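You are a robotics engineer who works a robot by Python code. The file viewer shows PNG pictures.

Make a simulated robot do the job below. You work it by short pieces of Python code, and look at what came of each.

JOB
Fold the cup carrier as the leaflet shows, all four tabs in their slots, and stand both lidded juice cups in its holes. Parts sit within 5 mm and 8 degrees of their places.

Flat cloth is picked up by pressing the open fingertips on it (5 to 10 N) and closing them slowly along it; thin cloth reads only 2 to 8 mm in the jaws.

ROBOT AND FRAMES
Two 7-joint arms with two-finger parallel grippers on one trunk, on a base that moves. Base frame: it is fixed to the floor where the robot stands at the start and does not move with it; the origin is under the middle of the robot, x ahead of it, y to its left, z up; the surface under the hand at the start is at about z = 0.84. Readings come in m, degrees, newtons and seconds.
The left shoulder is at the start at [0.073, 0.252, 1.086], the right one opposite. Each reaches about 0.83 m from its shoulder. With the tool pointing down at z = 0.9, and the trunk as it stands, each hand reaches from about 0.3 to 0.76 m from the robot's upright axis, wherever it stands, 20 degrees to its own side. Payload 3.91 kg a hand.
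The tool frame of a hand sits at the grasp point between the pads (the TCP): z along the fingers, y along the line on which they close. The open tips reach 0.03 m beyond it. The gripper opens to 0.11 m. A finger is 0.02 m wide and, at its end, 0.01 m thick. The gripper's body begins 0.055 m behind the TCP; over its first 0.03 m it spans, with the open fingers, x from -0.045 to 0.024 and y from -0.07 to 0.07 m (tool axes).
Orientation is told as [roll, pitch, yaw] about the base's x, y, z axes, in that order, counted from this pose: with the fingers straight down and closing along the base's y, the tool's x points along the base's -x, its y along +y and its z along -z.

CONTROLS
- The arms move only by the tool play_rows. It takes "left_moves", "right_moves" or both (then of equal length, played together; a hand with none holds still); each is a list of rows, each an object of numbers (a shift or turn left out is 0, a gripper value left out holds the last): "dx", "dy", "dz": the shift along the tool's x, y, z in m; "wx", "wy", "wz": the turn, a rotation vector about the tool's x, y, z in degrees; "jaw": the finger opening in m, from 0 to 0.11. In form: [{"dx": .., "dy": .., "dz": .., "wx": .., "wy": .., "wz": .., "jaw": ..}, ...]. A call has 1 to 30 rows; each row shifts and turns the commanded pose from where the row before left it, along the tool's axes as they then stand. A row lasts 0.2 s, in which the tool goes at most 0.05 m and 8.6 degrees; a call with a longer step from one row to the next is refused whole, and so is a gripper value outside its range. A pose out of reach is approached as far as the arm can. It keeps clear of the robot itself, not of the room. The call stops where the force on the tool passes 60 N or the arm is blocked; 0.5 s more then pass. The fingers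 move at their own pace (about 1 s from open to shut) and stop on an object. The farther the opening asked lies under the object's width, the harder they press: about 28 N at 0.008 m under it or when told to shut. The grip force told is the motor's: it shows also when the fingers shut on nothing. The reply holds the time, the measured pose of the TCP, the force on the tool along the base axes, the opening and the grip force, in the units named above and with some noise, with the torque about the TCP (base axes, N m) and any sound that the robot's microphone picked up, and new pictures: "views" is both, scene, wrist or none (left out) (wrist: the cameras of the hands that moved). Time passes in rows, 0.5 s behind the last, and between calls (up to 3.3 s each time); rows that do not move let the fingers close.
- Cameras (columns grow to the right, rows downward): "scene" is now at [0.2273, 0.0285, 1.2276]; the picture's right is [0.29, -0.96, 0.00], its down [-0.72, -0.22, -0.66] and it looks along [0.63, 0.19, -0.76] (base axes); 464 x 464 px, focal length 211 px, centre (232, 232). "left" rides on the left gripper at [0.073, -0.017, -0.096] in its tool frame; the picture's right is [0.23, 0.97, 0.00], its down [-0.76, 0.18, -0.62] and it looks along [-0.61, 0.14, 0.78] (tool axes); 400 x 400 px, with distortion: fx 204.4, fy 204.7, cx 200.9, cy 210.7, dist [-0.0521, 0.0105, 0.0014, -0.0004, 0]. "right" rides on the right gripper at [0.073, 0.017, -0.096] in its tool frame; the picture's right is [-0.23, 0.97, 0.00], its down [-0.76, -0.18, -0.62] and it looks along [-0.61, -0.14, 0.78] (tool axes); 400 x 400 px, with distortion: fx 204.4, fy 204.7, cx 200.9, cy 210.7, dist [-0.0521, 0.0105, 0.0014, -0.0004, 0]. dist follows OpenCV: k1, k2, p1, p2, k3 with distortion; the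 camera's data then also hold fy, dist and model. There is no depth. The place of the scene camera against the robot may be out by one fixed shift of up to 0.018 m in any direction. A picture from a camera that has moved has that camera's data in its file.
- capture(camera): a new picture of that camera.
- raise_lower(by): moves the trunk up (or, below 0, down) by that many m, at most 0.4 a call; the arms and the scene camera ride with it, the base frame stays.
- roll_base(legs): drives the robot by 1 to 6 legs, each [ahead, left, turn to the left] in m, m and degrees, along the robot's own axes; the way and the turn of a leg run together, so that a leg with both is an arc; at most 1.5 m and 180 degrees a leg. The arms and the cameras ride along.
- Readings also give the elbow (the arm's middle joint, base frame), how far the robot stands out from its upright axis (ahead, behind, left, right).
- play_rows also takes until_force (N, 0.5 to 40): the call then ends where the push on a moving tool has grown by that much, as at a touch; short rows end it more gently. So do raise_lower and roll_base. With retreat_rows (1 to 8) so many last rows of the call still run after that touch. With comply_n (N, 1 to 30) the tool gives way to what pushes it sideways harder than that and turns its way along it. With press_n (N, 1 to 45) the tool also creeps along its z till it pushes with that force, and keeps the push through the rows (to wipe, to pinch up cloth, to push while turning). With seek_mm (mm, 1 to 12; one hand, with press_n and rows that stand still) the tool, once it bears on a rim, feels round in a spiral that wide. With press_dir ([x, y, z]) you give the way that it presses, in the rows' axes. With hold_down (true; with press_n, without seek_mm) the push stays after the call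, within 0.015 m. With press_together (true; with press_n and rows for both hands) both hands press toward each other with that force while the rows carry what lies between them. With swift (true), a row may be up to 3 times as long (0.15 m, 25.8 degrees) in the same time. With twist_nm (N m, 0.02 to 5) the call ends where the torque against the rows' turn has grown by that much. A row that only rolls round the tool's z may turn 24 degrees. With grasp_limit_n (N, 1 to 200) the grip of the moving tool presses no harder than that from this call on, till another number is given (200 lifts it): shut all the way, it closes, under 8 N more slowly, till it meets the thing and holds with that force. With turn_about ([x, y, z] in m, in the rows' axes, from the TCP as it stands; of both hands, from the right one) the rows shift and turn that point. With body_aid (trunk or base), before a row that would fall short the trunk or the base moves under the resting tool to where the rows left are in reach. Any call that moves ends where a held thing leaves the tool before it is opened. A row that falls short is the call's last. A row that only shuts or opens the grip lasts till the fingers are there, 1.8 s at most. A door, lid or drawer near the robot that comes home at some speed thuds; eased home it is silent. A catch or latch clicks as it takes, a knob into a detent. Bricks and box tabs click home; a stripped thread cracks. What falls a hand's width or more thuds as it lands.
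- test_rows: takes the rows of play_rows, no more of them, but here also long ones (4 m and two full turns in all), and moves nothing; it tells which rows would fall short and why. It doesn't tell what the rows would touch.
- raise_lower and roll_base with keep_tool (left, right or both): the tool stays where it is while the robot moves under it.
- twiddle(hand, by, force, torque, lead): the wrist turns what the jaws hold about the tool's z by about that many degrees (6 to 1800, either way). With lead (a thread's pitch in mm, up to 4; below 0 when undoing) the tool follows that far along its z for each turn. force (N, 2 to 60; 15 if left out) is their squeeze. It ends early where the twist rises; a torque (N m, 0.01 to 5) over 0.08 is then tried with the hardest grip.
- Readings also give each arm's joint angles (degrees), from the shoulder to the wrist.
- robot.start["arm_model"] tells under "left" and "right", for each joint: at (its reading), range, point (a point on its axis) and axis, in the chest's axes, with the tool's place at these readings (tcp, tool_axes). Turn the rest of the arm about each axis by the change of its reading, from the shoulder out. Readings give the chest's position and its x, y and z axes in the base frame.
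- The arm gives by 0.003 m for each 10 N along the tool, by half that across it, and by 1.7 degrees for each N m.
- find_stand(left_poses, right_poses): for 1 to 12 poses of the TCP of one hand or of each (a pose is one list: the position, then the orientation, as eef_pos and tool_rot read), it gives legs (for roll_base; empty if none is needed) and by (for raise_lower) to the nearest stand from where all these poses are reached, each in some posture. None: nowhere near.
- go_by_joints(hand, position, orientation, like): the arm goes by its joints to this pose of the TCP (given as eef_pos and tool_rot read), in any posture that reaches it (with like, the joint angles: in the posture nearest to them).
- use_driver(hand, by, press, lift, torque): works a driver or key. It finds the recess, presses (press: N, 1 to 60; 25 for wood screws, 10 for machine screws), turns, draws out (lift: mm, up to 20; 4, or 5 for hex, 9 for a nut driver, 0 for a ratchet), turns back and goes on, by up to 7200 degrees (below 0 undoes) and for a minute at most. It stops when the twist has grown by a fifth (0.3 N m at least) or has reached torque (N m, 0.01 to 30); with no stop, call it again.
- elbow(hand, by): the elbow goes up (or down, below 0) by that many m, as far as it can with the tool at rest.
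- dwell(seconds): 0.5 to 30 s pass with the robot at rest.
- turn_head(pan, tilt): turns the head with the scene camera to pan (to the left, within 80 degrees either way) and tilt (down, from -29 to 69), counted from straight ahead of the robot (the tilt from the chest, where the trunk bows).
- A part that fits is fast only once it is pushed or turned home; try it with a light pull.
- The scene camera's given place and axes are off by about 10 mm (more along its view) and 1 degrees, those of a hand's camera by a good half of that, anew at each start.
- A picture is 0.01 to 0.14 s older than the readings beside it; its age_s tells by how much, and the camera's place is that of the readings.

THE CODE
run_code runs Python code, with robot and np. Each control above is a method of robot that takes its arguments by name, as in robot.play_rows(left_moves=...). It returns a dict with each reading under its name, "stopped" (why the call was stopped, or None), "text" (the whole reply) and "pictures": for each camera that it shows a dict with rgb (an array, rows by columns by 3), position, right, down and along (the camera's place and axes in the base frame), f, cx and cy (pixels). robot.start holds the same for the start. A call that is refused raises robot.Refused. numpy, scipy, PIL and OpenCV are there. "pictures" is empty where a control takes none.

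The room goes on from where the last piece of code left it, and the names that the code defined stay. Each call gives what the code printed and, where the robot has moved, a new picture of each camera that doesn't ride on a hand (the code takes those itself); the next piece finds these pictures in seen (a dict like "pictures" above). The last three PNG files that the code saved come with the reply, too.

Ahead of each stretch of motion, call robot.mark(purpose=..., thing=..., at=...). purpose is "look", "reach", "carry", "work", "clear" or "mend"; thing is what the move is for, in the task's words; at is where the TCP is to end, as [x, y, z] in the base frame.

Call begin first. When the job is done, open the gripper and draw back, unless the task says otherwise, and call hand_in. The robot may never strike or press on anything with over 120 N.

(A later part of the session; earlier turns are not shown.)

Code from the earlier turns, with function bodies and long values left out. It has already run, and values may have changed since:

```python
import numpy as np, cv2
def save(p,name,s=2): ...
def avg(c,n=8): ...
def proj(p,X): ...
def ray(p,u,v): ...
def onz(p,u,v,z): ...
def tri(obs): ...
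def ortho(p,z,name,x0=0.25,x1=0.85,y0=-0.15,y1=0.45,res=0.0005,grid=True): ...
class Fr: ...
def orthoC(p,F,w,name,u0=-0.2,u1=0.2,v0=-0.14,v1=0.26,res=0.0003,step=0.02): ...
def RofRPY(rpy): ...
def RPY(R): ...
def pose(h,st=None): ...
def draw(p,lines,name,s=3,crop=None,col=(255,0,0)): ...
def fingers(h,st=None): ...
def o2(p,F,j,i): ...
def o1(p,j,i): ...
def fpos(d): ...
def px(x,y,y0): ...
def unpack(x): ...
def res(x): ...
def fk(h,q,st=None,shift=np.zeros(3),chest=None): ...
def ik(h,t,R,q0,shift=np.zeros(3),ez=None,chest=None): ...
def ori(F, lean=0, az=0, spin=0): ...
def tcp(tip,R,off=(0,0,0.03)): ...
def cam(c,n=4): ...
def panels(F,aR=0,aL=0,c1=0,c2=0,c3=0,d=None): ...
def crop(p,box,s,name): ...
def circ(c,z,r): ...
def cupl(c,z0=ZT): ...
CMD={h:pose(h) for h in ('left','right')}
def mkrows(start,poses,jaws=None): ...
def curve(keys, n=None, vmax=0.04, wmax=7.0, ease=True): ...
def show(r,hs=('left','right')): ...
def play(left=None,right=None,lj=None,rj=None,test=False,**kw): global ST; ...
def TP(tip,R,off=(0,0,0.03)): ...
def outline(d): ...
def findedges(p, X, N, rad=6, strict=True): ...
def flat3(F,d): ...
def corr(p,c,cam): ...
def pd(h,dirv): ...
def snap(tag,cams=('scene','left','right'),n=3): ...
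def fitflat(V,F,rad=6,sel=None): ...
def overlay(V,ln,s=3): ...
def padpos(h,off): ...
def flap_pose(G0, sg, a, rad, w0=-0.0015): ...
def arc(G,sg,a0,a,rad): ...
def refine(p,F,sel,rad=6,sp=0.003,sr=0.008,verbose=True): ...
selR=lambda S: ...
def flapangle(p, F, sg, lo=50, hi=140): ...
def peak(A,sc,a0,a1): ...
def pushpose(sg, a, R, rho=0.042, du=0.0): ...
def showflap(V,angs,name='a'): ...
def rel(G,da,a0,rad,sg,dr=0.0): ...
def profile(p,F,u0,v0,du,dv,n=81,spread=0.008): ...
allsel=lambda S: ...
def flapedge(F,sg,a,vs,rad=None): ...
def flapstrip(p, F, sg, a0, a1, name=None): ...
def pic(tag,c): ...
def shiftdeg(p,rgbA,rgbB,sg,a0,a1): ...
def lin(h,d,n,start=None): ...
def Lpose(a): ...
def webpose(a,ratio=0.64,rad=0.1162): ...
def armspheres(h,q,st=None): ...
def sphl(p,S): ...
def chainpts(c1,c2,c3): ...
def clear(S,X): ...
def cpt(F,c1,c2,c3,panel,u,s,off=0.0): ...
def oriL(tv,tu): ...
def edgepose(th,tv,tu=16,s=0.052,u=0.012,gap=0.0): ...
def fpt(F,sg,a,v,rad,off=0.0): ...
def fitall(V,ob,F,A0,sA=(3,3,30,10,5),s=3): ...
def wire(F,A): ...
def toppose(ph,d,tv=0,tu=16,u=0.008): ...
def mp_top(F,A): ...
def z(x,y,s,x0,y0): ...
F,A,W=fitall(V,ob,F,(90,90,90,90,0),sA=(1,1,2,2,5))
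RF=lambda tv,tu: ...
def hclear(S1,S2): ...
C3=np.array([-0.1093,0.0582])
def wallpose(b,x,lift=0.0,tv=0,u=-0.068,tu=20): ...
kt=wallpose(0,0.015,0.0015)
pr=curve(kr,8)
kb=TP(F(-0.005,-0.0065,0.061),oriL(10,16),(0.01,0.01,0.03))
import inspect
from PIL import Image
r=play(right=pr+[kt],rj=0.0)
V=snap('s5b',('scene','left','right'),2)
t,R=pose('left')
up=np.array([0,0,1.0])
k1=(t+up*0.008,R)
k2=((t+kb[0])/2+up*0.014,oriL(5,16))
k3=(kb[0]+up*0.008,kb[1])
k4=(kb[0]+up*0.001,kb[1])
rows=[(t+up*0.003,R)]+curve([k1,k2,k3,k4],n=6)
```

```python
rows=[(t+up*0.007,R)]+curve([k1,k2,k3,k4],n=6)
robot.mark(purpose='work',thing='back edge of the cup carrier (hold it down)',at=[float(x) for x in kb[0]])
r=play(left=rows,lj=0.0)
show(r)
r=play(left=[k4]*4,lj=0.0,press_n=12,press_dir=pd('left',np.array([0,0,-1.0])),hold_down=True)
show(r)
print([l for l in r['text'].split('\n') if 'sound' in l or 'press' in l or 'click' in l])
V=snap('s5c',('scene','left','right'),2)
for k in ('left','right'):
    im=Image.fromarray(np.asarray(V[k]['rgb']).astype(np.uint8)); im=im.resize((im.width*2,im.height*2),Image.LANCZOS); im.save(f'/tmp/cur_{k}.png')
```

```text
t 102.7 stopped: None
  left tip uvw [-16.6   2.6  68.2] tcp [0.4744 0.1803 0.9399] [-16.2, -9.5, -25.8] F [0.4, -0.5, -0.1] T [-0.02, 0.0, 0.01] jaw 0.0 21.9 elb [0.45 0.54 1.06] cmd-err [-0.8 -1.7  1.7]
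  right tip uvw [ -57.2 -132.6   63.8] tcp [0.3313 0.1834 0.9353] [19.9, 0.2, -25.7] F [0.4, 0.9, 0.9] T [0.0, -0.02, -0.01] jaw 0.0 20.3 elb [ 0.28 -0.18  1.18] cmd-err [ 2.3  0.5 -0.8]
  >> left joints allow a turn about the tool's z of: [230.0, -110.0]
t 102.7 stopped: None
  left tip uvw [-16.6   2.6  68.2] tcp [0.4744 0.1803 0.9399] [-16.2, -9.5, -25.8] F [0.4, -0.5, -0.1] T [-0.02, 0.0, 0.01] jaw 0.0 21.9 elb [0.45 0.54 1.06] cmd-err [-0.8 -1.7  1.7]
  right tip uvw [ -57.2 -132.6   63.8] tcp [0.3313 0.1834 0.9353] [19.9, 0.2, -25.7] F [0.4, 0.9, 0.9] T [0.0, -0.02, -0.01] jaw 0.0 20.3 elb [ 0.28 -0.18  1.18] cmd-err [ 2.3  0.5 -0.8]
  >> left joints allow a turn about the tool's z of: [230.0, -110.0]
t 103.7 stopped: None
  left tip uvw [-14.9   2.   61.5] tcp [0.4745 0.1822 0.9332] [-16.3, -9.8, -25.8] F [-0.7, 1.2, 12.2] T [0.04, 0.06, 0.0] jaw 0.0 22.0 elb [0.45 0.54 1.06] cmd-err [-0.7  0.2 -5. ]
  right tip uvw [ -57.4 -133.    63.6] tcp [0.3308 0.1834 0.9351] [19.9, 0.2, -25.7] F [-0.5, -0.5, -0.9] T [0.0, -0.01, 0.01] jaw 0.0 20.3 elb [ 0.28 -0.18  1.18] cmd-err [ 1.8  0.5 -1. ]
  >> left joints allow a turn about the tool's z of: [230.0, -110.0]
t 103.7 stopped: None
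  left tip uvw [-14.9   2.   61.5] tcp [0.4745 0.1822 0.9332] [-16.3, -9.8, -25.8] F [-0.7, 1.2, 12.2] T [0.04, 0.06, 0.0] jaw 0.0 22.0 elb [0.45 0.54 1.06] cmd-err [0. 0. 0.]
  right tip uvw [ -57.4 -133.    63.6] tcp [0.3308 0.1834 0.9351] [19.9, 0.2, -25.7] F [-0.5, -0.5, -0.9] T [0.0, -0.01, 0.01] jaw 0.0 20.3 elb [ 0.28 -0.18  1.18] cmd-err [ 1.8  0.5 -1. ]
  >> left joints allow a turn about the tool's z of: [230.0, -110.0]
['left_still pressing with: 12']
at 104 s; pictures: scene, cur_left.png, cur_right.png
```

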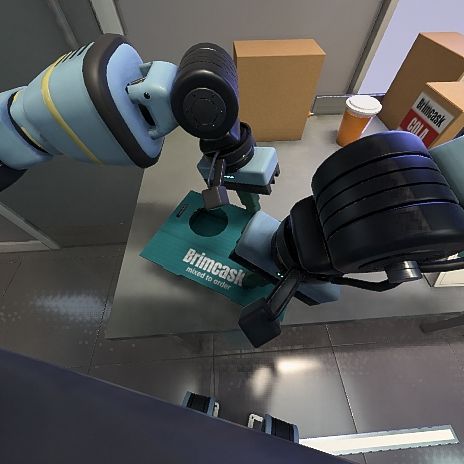

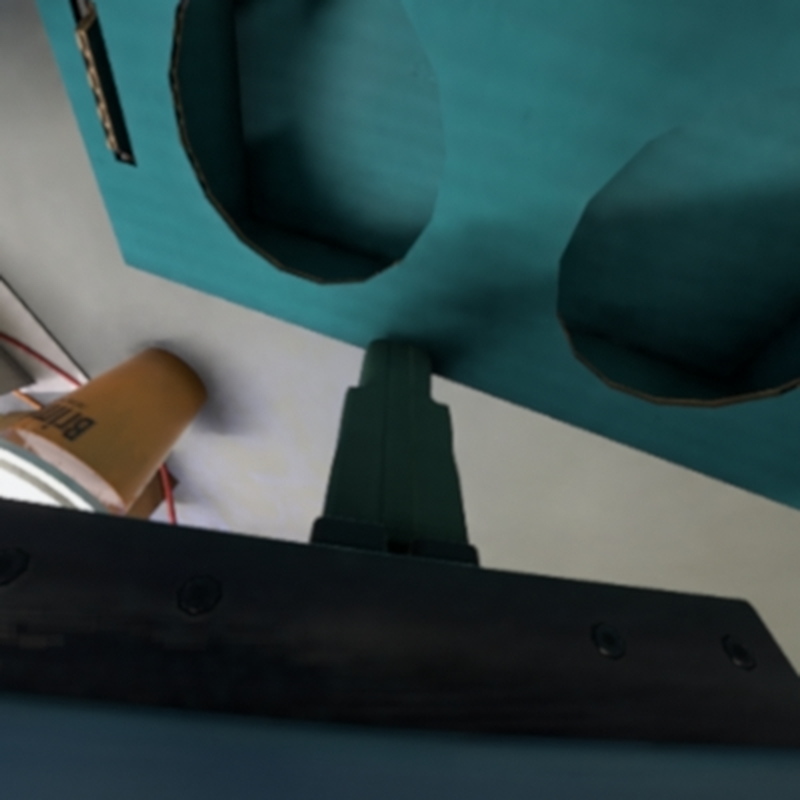

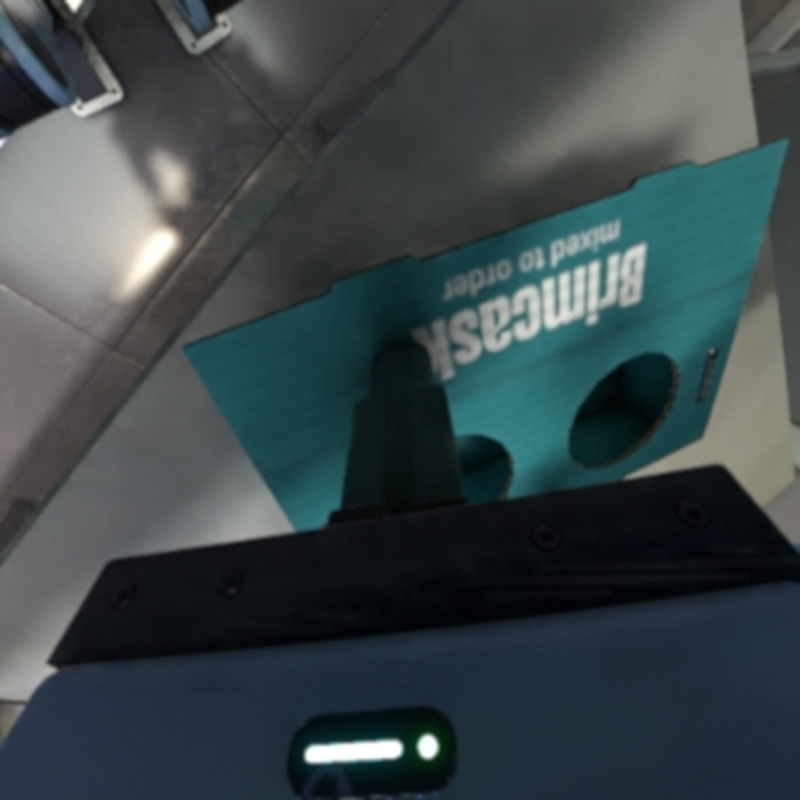

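```python
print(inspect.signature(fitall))
Acur=(90,90,90,90,0)
L=wire(F,Acur)
draw(V['right'],L,'/tmp/o_r.png',3)
draw(V['left'],L,'/tmp/o_l.png',3)
draw(V['scene'],L,'/tmp/o_s.png',5,crop=(120,160,320,340))
```

```text
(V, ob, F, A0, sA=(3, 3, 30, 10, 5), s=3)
at 104 s; pictures: o_r.png, o_l.png, o_s.png
```

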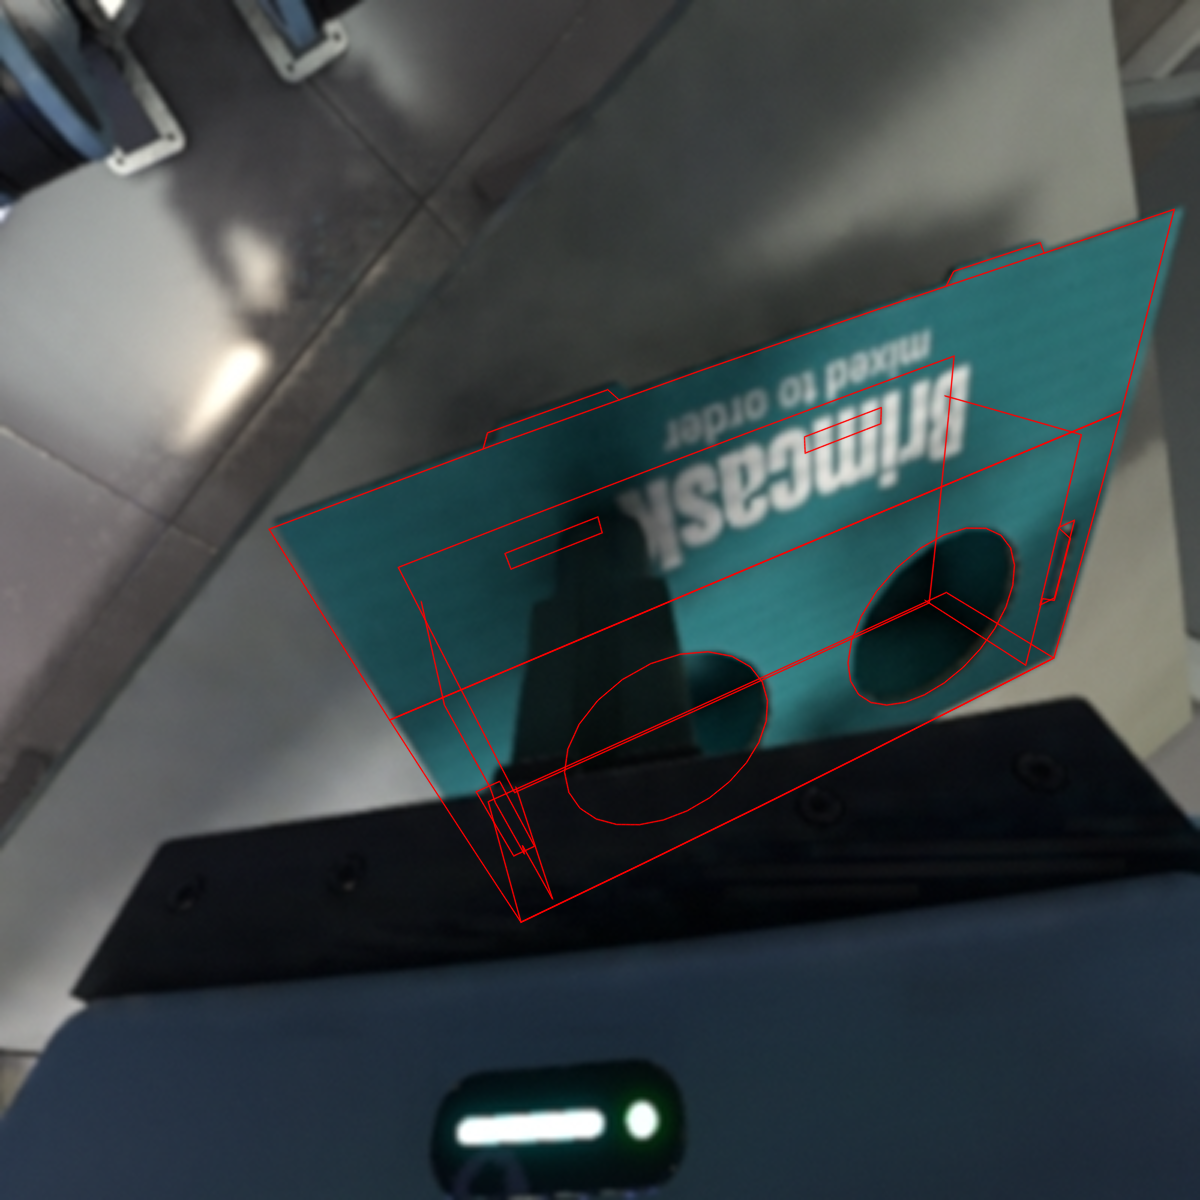

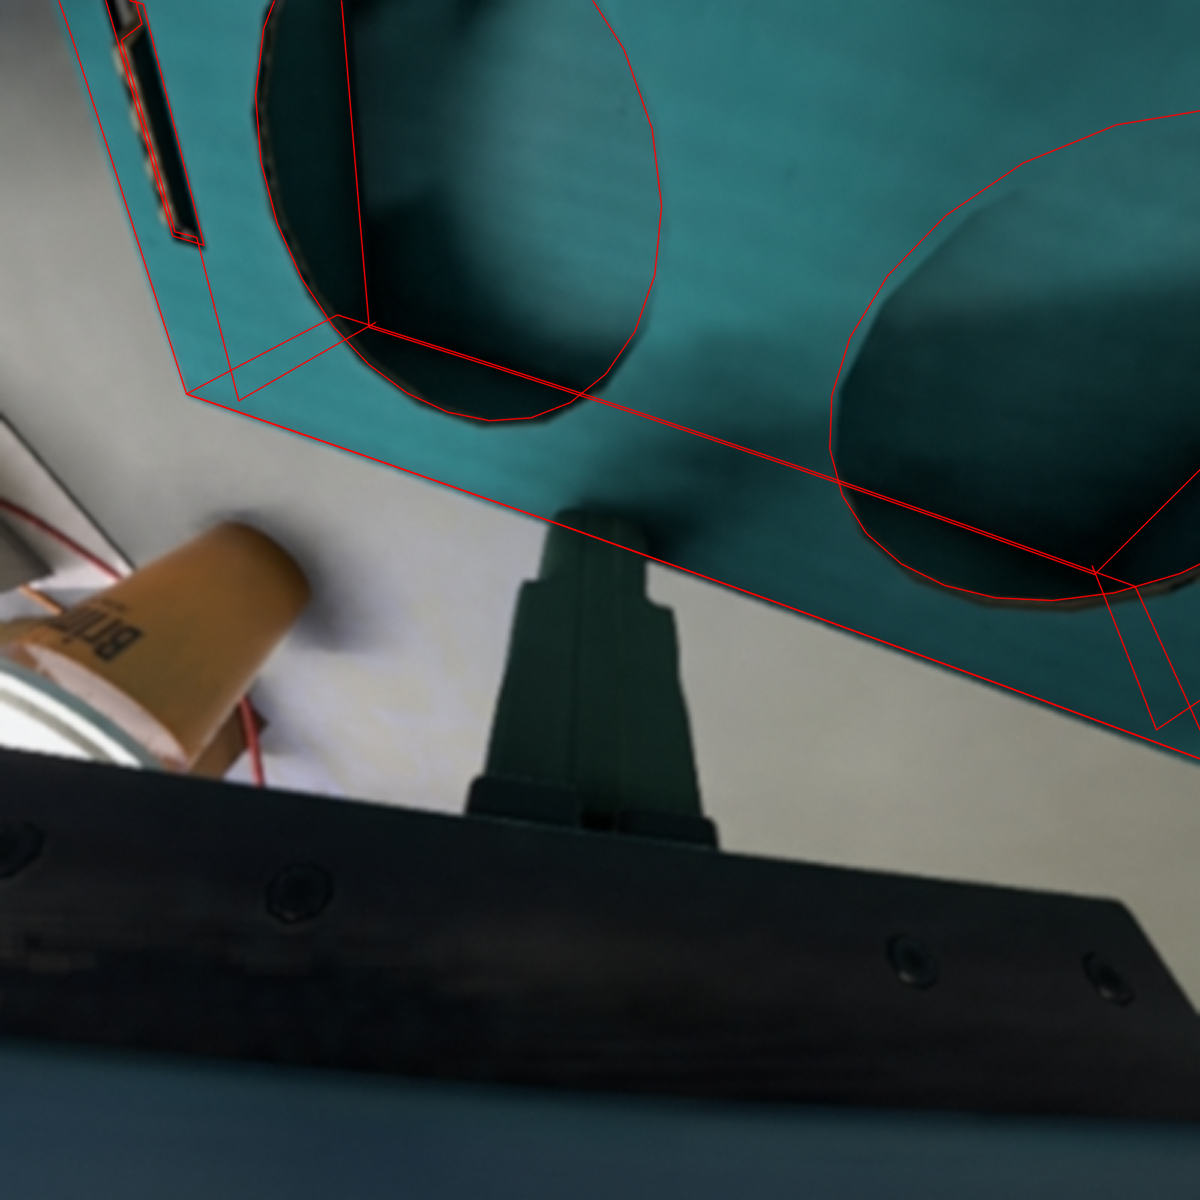

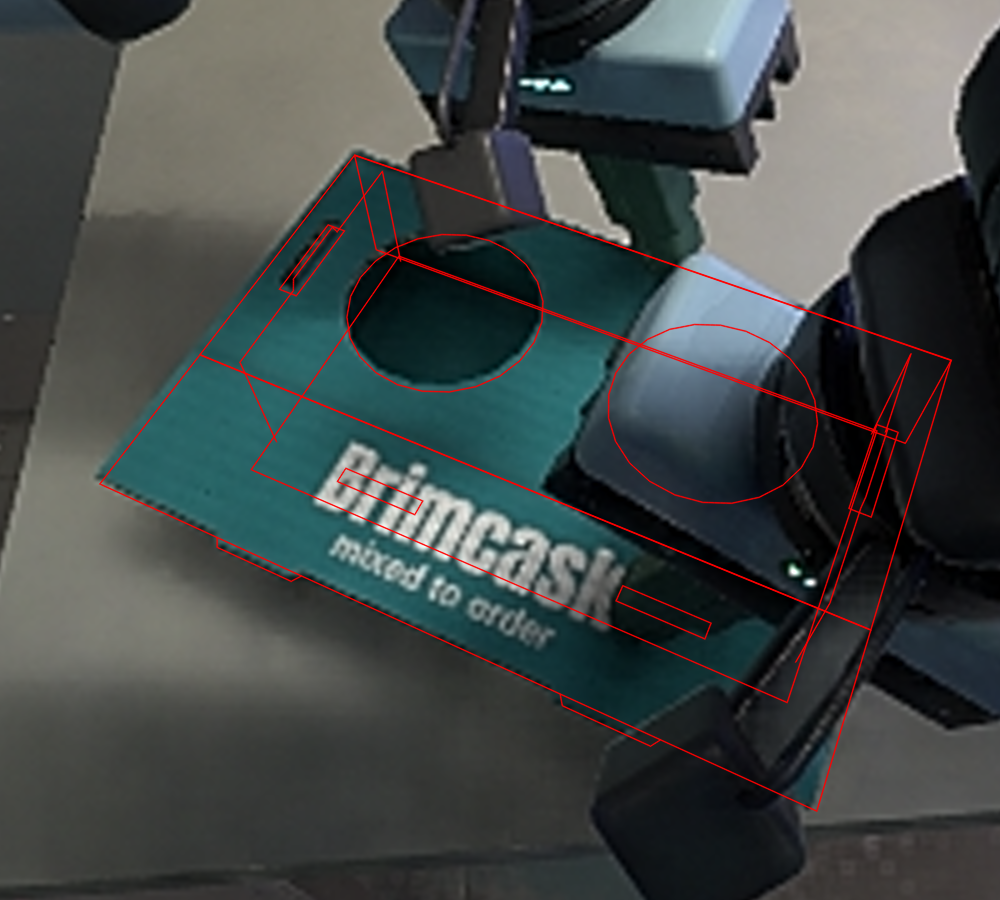

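```python
bs=[3,10,19,29,39,49,58,65,70,72]
rows=[]
for b in bs:
    x=min(0.042,0.026+0.016*b/19)
    lift=0.003*np.clip((b-45)/25,0,1)
    rows.append(wallpose(b,x,lift,8*min(1,b/70)))
print([(F.inv(a+b@np.array([0,0,0.03]))*1000).round(1) for a,b in rows])
robot.mark(purpose='work',thing='front wall of the cup carrier',at=[float(x) for x in rows[-1][0]])
r=play(right=rows+[rows[-1]]*2,rj=0.0)
show(r)
print([l for l in r['text'].split('\n') if 'sound' in l or 'press' in l or 'click' in l])
V=snap('s5d',('scene','left','right'),2)
L=wire(F,(90,90,90,90,72))
draw(V['right'],L,'/tmp/o_r.png',3)
draw(V['right'],[],'/tmp/o_r0.png',3)
draw(V['left'],L,'/tmp/o_l.png',3)
```

```text
[array([ -58.6, -147.9,   61.6]), array([ -58.6, -153.5,   56.9]), array([ -58.6, -159.6,   49. ]), array([ -58.6, -156.9,   42. ]), array([ -58.6, -153.1,   35.6]), array([ -58.6, -148.3,   30.4]), array([ -58.6, -143.2,   27.2]), array([ -58.6, -138.8,   25.3]), array([ -58.6, -135.5,   24.2]), array([ -58.6, -134.1,   23.7])]
t 106.2 stopped: None
  left tip uvw [-14.9   2.5  61.4] tcp [0.4748 0.182  0.9331] [-16.3, -10.0, -25.7] F [1.8, -1.2, 11.0] T [-0.07, -0.05, 0.02] jaw 0.0 22.0 elb [0.45 0.55 1.06] cmd-err [ 0.3 -0.2 -0.1]
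  right tip uvw [ -57.  -134.7   23.4] tcp [0.326  0.1859 0.8946] [20.3, -7.4, -25.5] F [-3.2, 2.4, 1.8] T [0.08, 0.08, 0.04] jaw 0.0 20.1 elb [ 0.29 -0.15  1.17] cmd-err [ 0.3  1.4 -0.3]
  >> right joints allow a turn about the tool's z of: [240.0, -140.0]
t 106.2 stopped: None
  left tip uvw [-14.9   2.5  61.4] tcp [0.4748 0.182  0.9331] [-16.3, -10.0, -25.7] F [1.8, -1.2, 11.0] T [-0.07, -0.05, 0.02] jaw 0.0 22.0 elb [0.45 0.55 1.06] cmd-err [ 0.3 -0.2 -0.1]
  right tip uvw [ -57.  -134.7   23.4] tcp [0.326  0.1859 0.8946] [20.3, -7.4, -25.5] F [-3.2, 2.4, 1.8] T [0.08, 0.08, 0.04] jaw 0.0 20.1 elb [ 0.29 -0.15  1.17] cmd-err [ 0.3  1.4 -0.3]
  >> right joints allow a turn about the tool's z of: [240.0, -140.0]
['left_still pressing with: 12']
at 106 s; pictures: scene, o_r.png, o_r0.png, o_l.png
```

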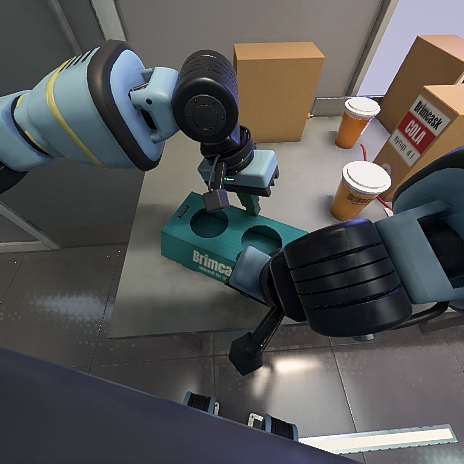

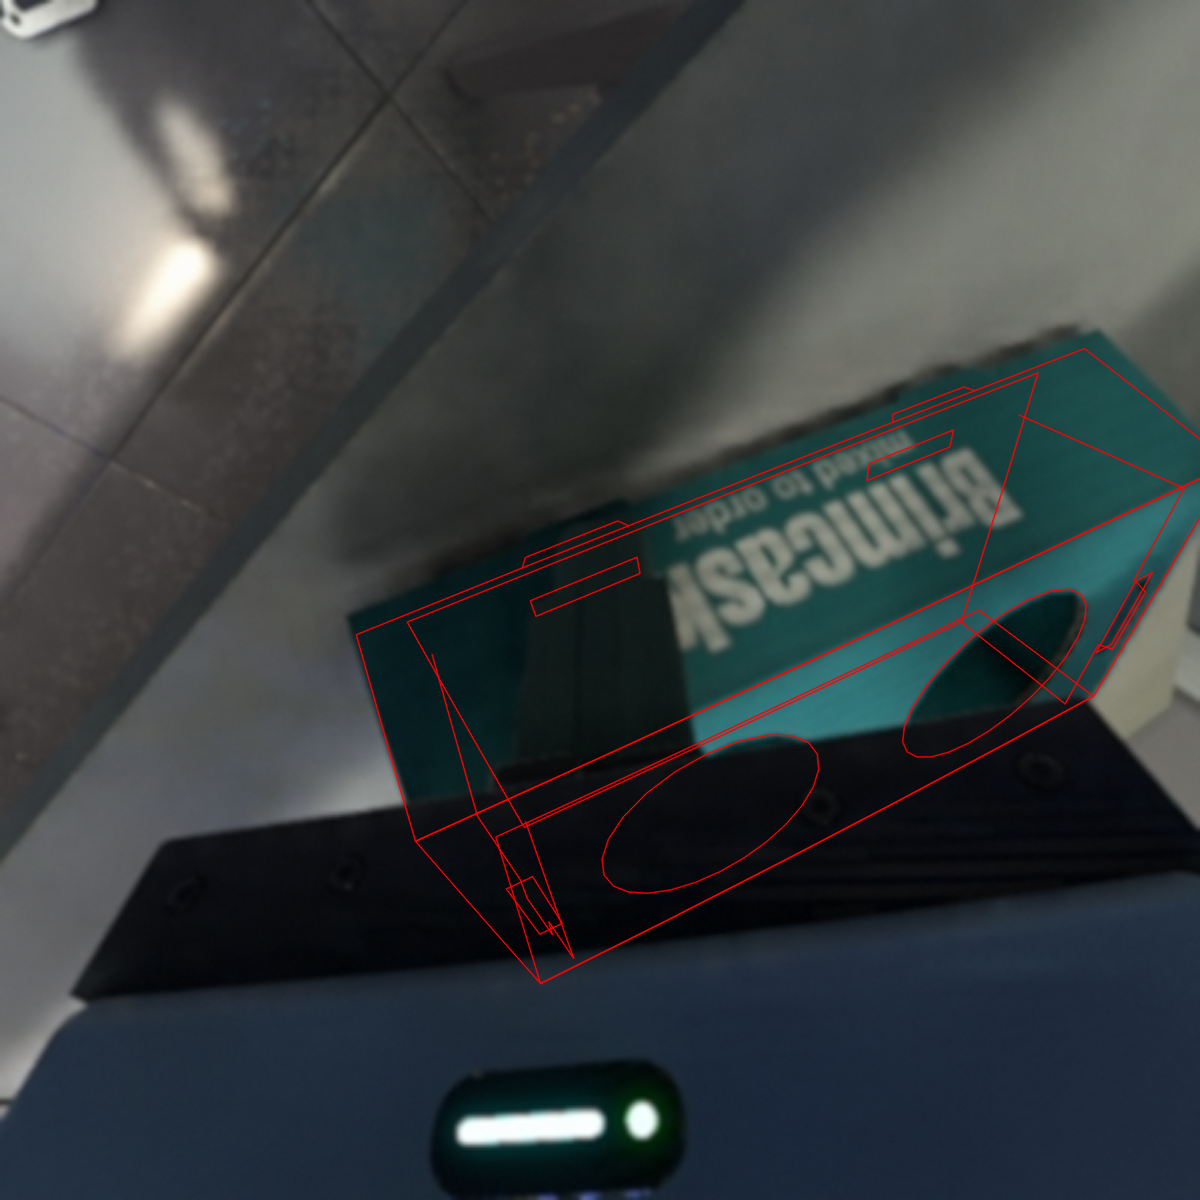

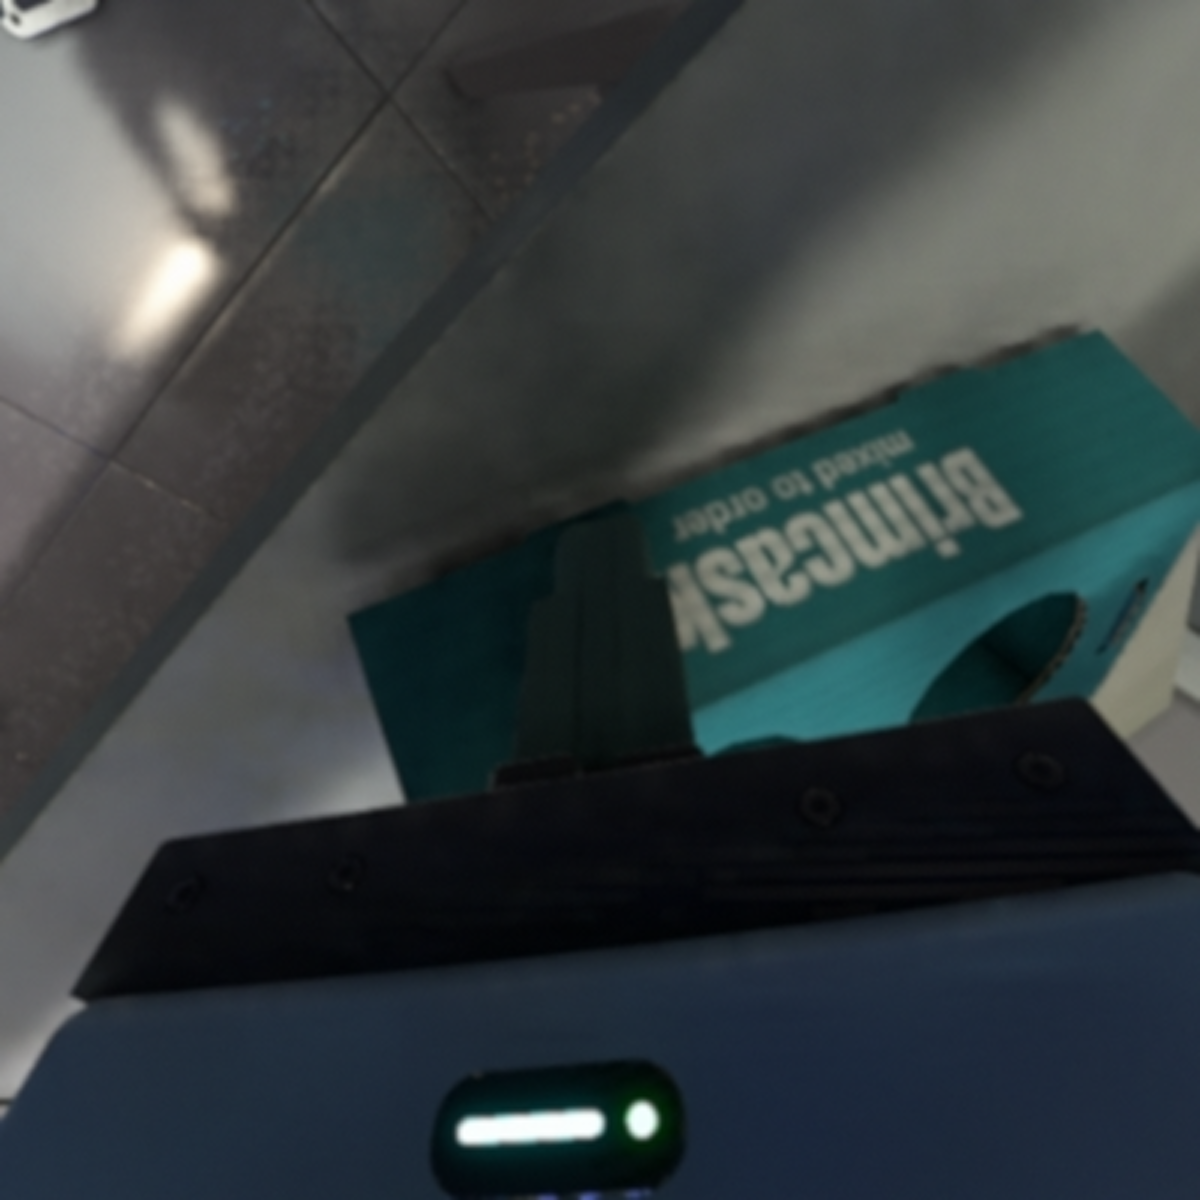

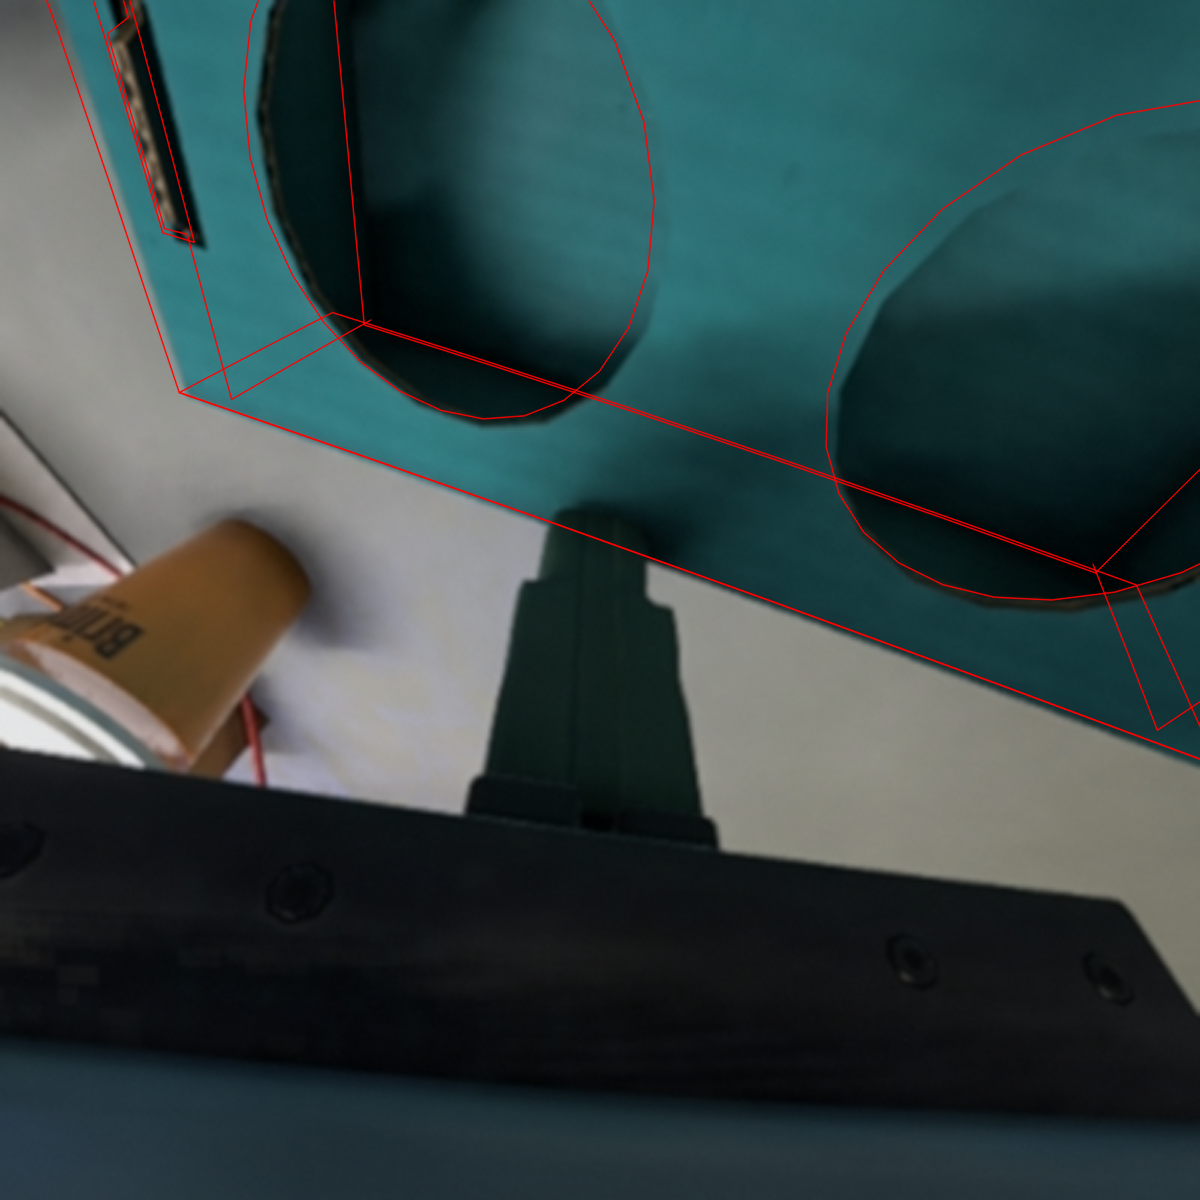

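```python
def crop(p,box,s,name,gain=1.0,gam=1.0):
    a=np.asarray(p['rgb']).astype(float); a=255*np.clip(a*gain/255,0,1)**gam
    im=Image.fromarray(a.astype(np.uint8)).crop(box); im=im.resize((im.width*s,im.height*s),Image.BICUBIC); im.save(name)
crop(V['right'],(270,90,400,240),8,'/tmp/c1.png',1.3,0.8)
crop(V['right'],(100,140,240,280),8,'/tmp/c2.png',1.6,0.7)
crop(V['left'],(0,0,140,150),8,'/tmp/c3.png',1.3,0.8)
ob={'right':{'oedR':(347,617),'oedL':(1101,330)}}
from scipy.optimize import least_squares
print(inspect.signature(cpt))
for b in (64,66,68,70,72):
    print(b,[ (np.array(proj(V['right'],cpt(F,(90,90,90,90,b),n)))*3).round(0) for n in ('oedR','oedL')])
```

```text
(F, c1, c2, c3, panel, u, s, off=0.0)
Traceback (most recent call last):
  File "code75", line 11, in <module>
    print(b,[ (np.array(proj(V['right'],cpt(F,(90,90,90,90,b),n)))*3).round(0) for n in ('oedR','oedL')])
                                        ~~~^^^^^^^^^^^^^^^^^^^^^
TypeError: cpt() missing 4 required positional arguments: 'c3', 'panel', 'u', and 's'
at 106 s; pictures: c1.png, c2.png, c3.png
```

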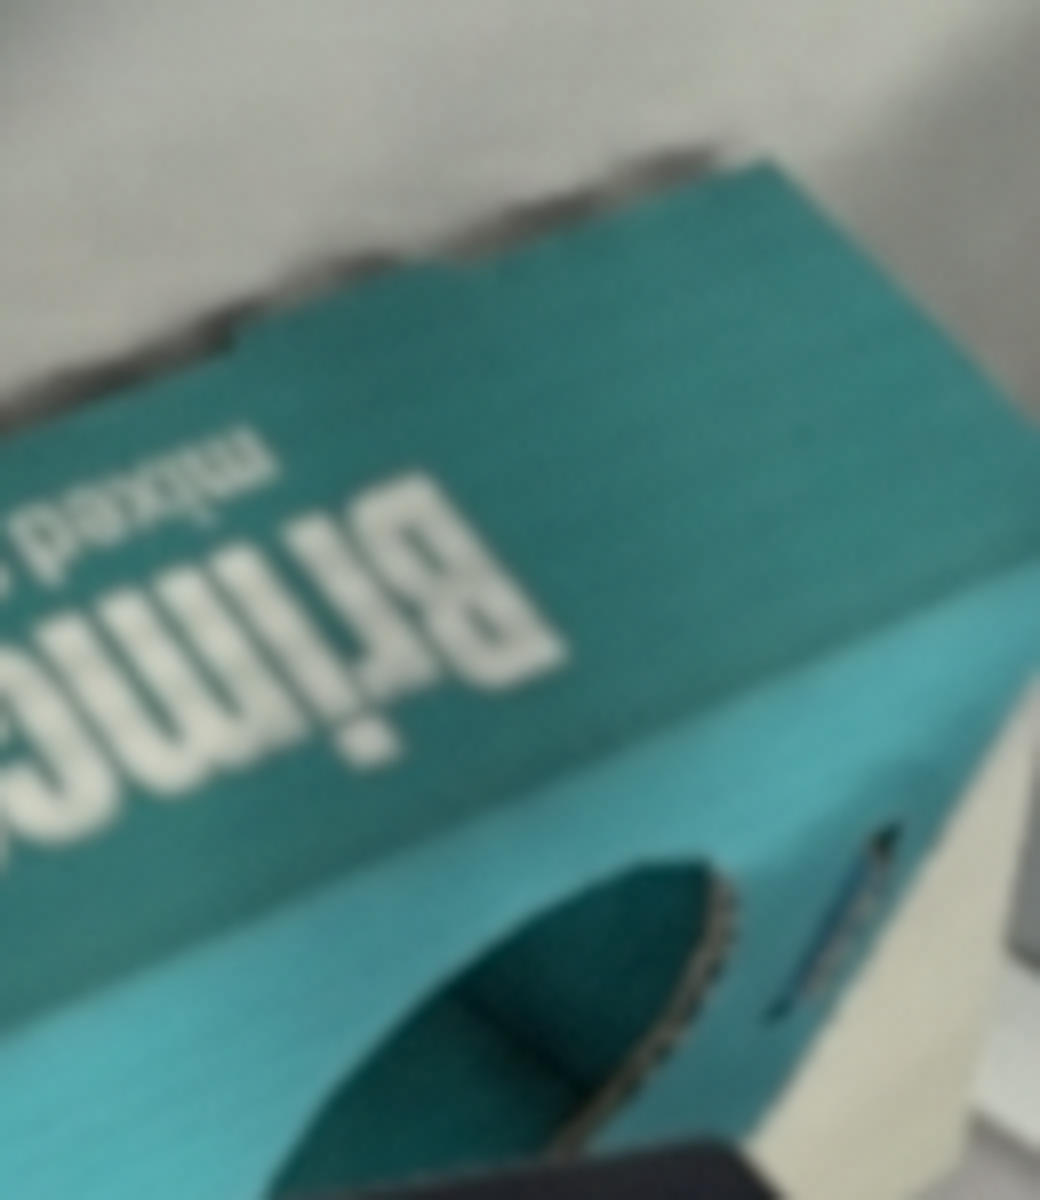

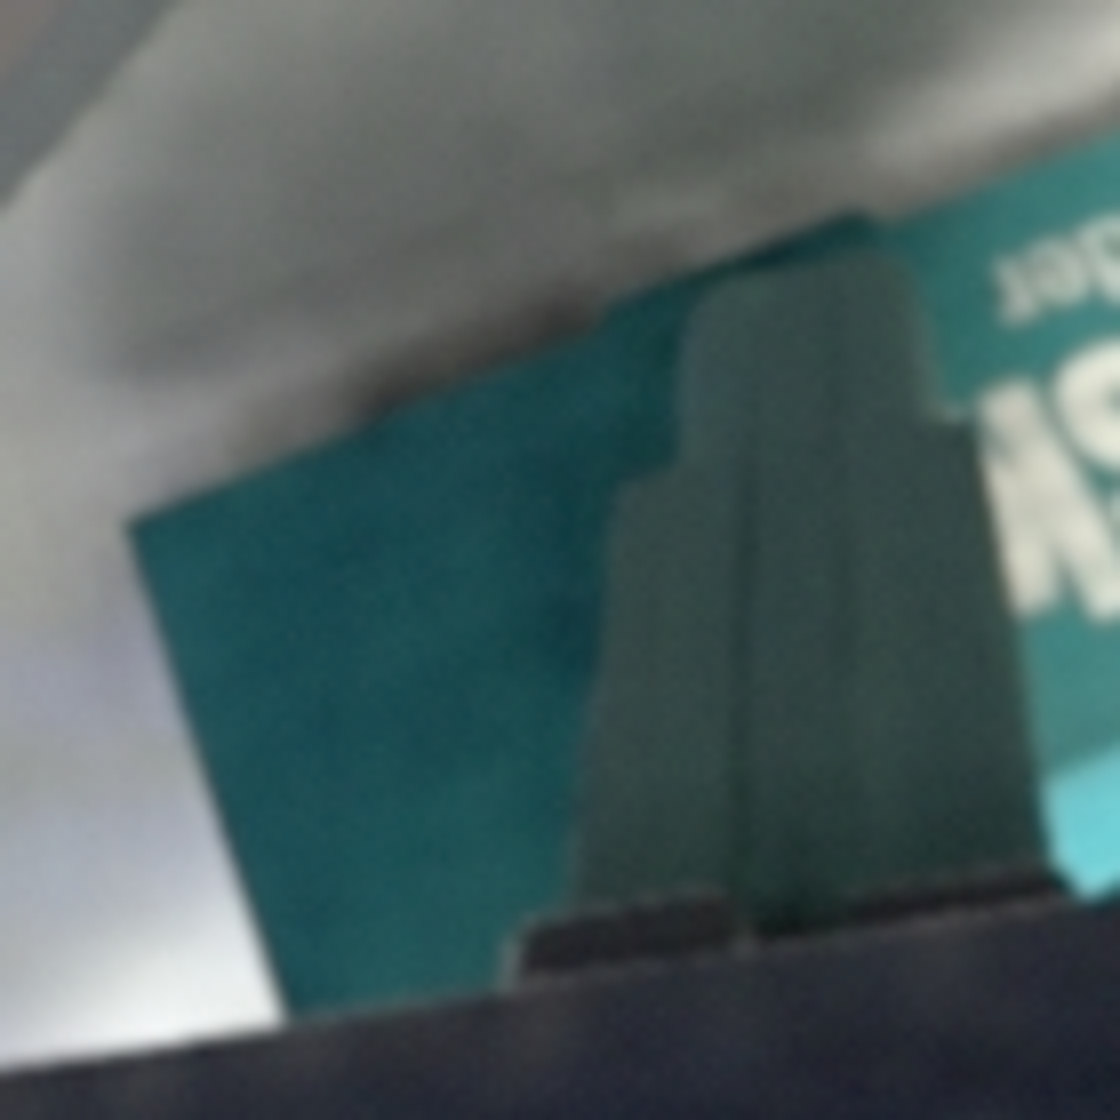

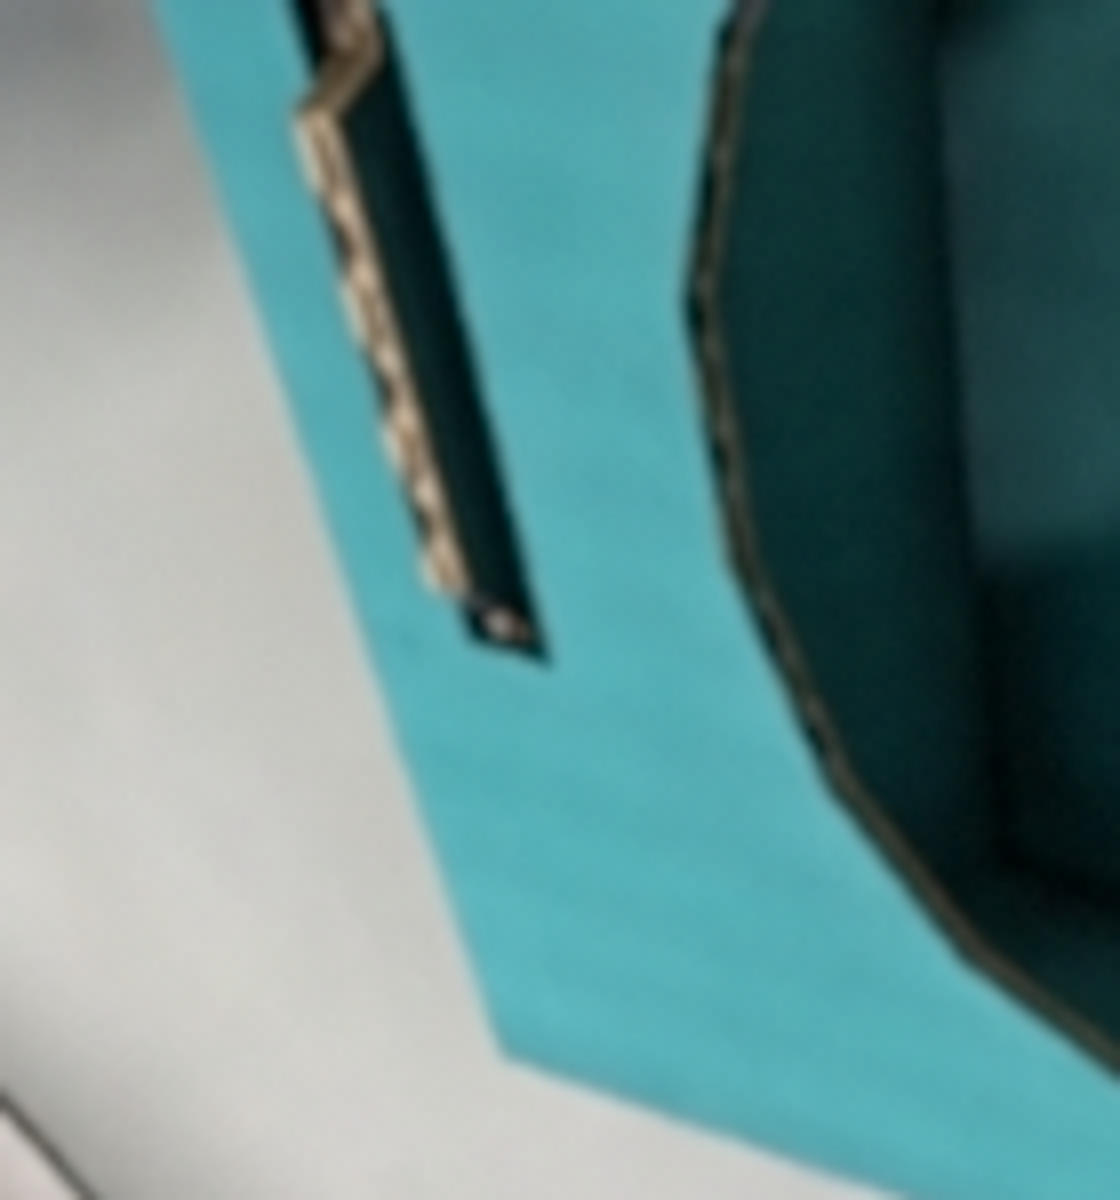

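```python
def wpt(u,s,b,dv=0,dw=0,off=0.0015):
    b=np.radians(b)
    return F(u,C3[0]+dv-s*np.cos(b)-off*np.sin(b),C3[1]+dw-s*np.sin(b)+off*np.cos(b))
pR=np.array([100+125/8,140+525/8])-0.5; pL=np.array([270+770/8,90+155/8])-0.5
for b in (64,66,68,70,72):
    print(b,[np.array(proj(V['right'],wpt(u,0.0571,b))).round(1) for u in (-0.124,0.124)],pR,pL)
# crease points
for q in ((270+0/8,90+1035/8),(270+1040/8,90+555/8)):
    print(q)
print([np.array(proj(V['right'],F(u,C3[0]-0.001,C3[1]+0.001))).round(1) for u in (0.0,0.02,0.1,0.124)])
t,R=pose('right')
for oy in (-0.01,0,0.01):
    print((F.inv(t+R@np.array([-0.01,oy,0.03]))*1000).round(1))
```

```text
64 [array([113.6, 205.5]), array([366.9, 107.9])] [115.125 205.125] [365.75  108.875]
66 [array([114.7, 206.5]), array([365.4, 109.5])] [115.125 205.125] [365.75  108.875]
68 [array([115.7, 207.5]), array([363.9, 111.2])] [115.125 205.125] [365.75  108.875]
70 [array([116.7, 208.6]), array([362.6, 112.8])] [115.125 205.125] [365.75  108.875]
72 [array([117.7, 209.8]), array([361.3, 114.5])] [115.125 205.125] [365.75  108.875]
(270.0, 219.375)
(400.0, 159.375)
[array([295.9, 207.2]), array([317.1, 197.3]), array([391.3, 162.6]), array([410.8, 153.5])]
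[ -66.4 -124.3   21.2]
[ -57.  -124.8   24.7]
[ -47.6 -125.3   28.1]
at 106 s; pictures: none, as the robot has not moved
```

```python
t0,R0=CMD['right']
ev=F(0,1,0)-F(0,0,0); eu=F(1,0,0)-F(0,0,0); ew=np.array([0,0,1.0])
rows=[(t0+ev*dv+ew*dw,R0) for dv,dw in ((0.004,0.001),(0.008,0.0012),(0.012,0.0006),(0.0165,0.0))]
robot.mark(purpose='work',thing='front wall tabs into the floor slots',at=[float(x) for x in rows[-1][0]])
r=play(right=rows,rj=0.0,until_force=6)
print([l for l in r['text'].split('\n') if 'sound' in l or 'press' in l or 'click' in l])
V=snap('s5e',('scene','left','right'),2)
L=wire(F,(90,90,90,90,90))
draw(V['right'],L,'/tmp/o_r.png',3)
crop(V['right'],(90,100,400,290),4,'/tmp/c1.png',1.6,0.7)
crop(V['left'],(0,0,140,150),8,'/tmp/c3.png',1.3,0.8)
```

```text
t 107.8 stopped: stopped in row 4 (right hand): the force on the tool changed by as much as was asked; the commanded pose now lies on the row's line, as far along as the tool got
  left tip uvw [-7.  12.3 64. ] tcp [0.4765 0.1813 0.9344] [-16.3, -10.2, -25.6] F [5.3, -1.1, 12.3] T [-0.04, -0.15, 0.03] jaw 0.0 21.6 elb [0.45 0.55 1.06] cmd-err [ 2.  -0.9  1.2]
  right tip uvw [ -50.6 -120.3   29.2] tcp [0.3326 0.1829 0.8949] [20.2, -7.1, -25.6] F [-3.4, 0.9, 2.1] T [0.0, 0.05, 0.03] jaw 0.0 20.0 elb [ 0.29 -0.16  1.17] cmd-err [-7.9  5.6 -0. ]
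  >> right joints allow a turn about the tool's z of: [250.0, -140.0]
  >> stopped in row 4 (right hand): the force on the tool changed by as much as was asked; the commanded pose now lies on the row's line, as far along as the tool got
['left_still pressing with: 12']
at 108 s; pictures: scene, o_r.png, c1.png, c3.png
```

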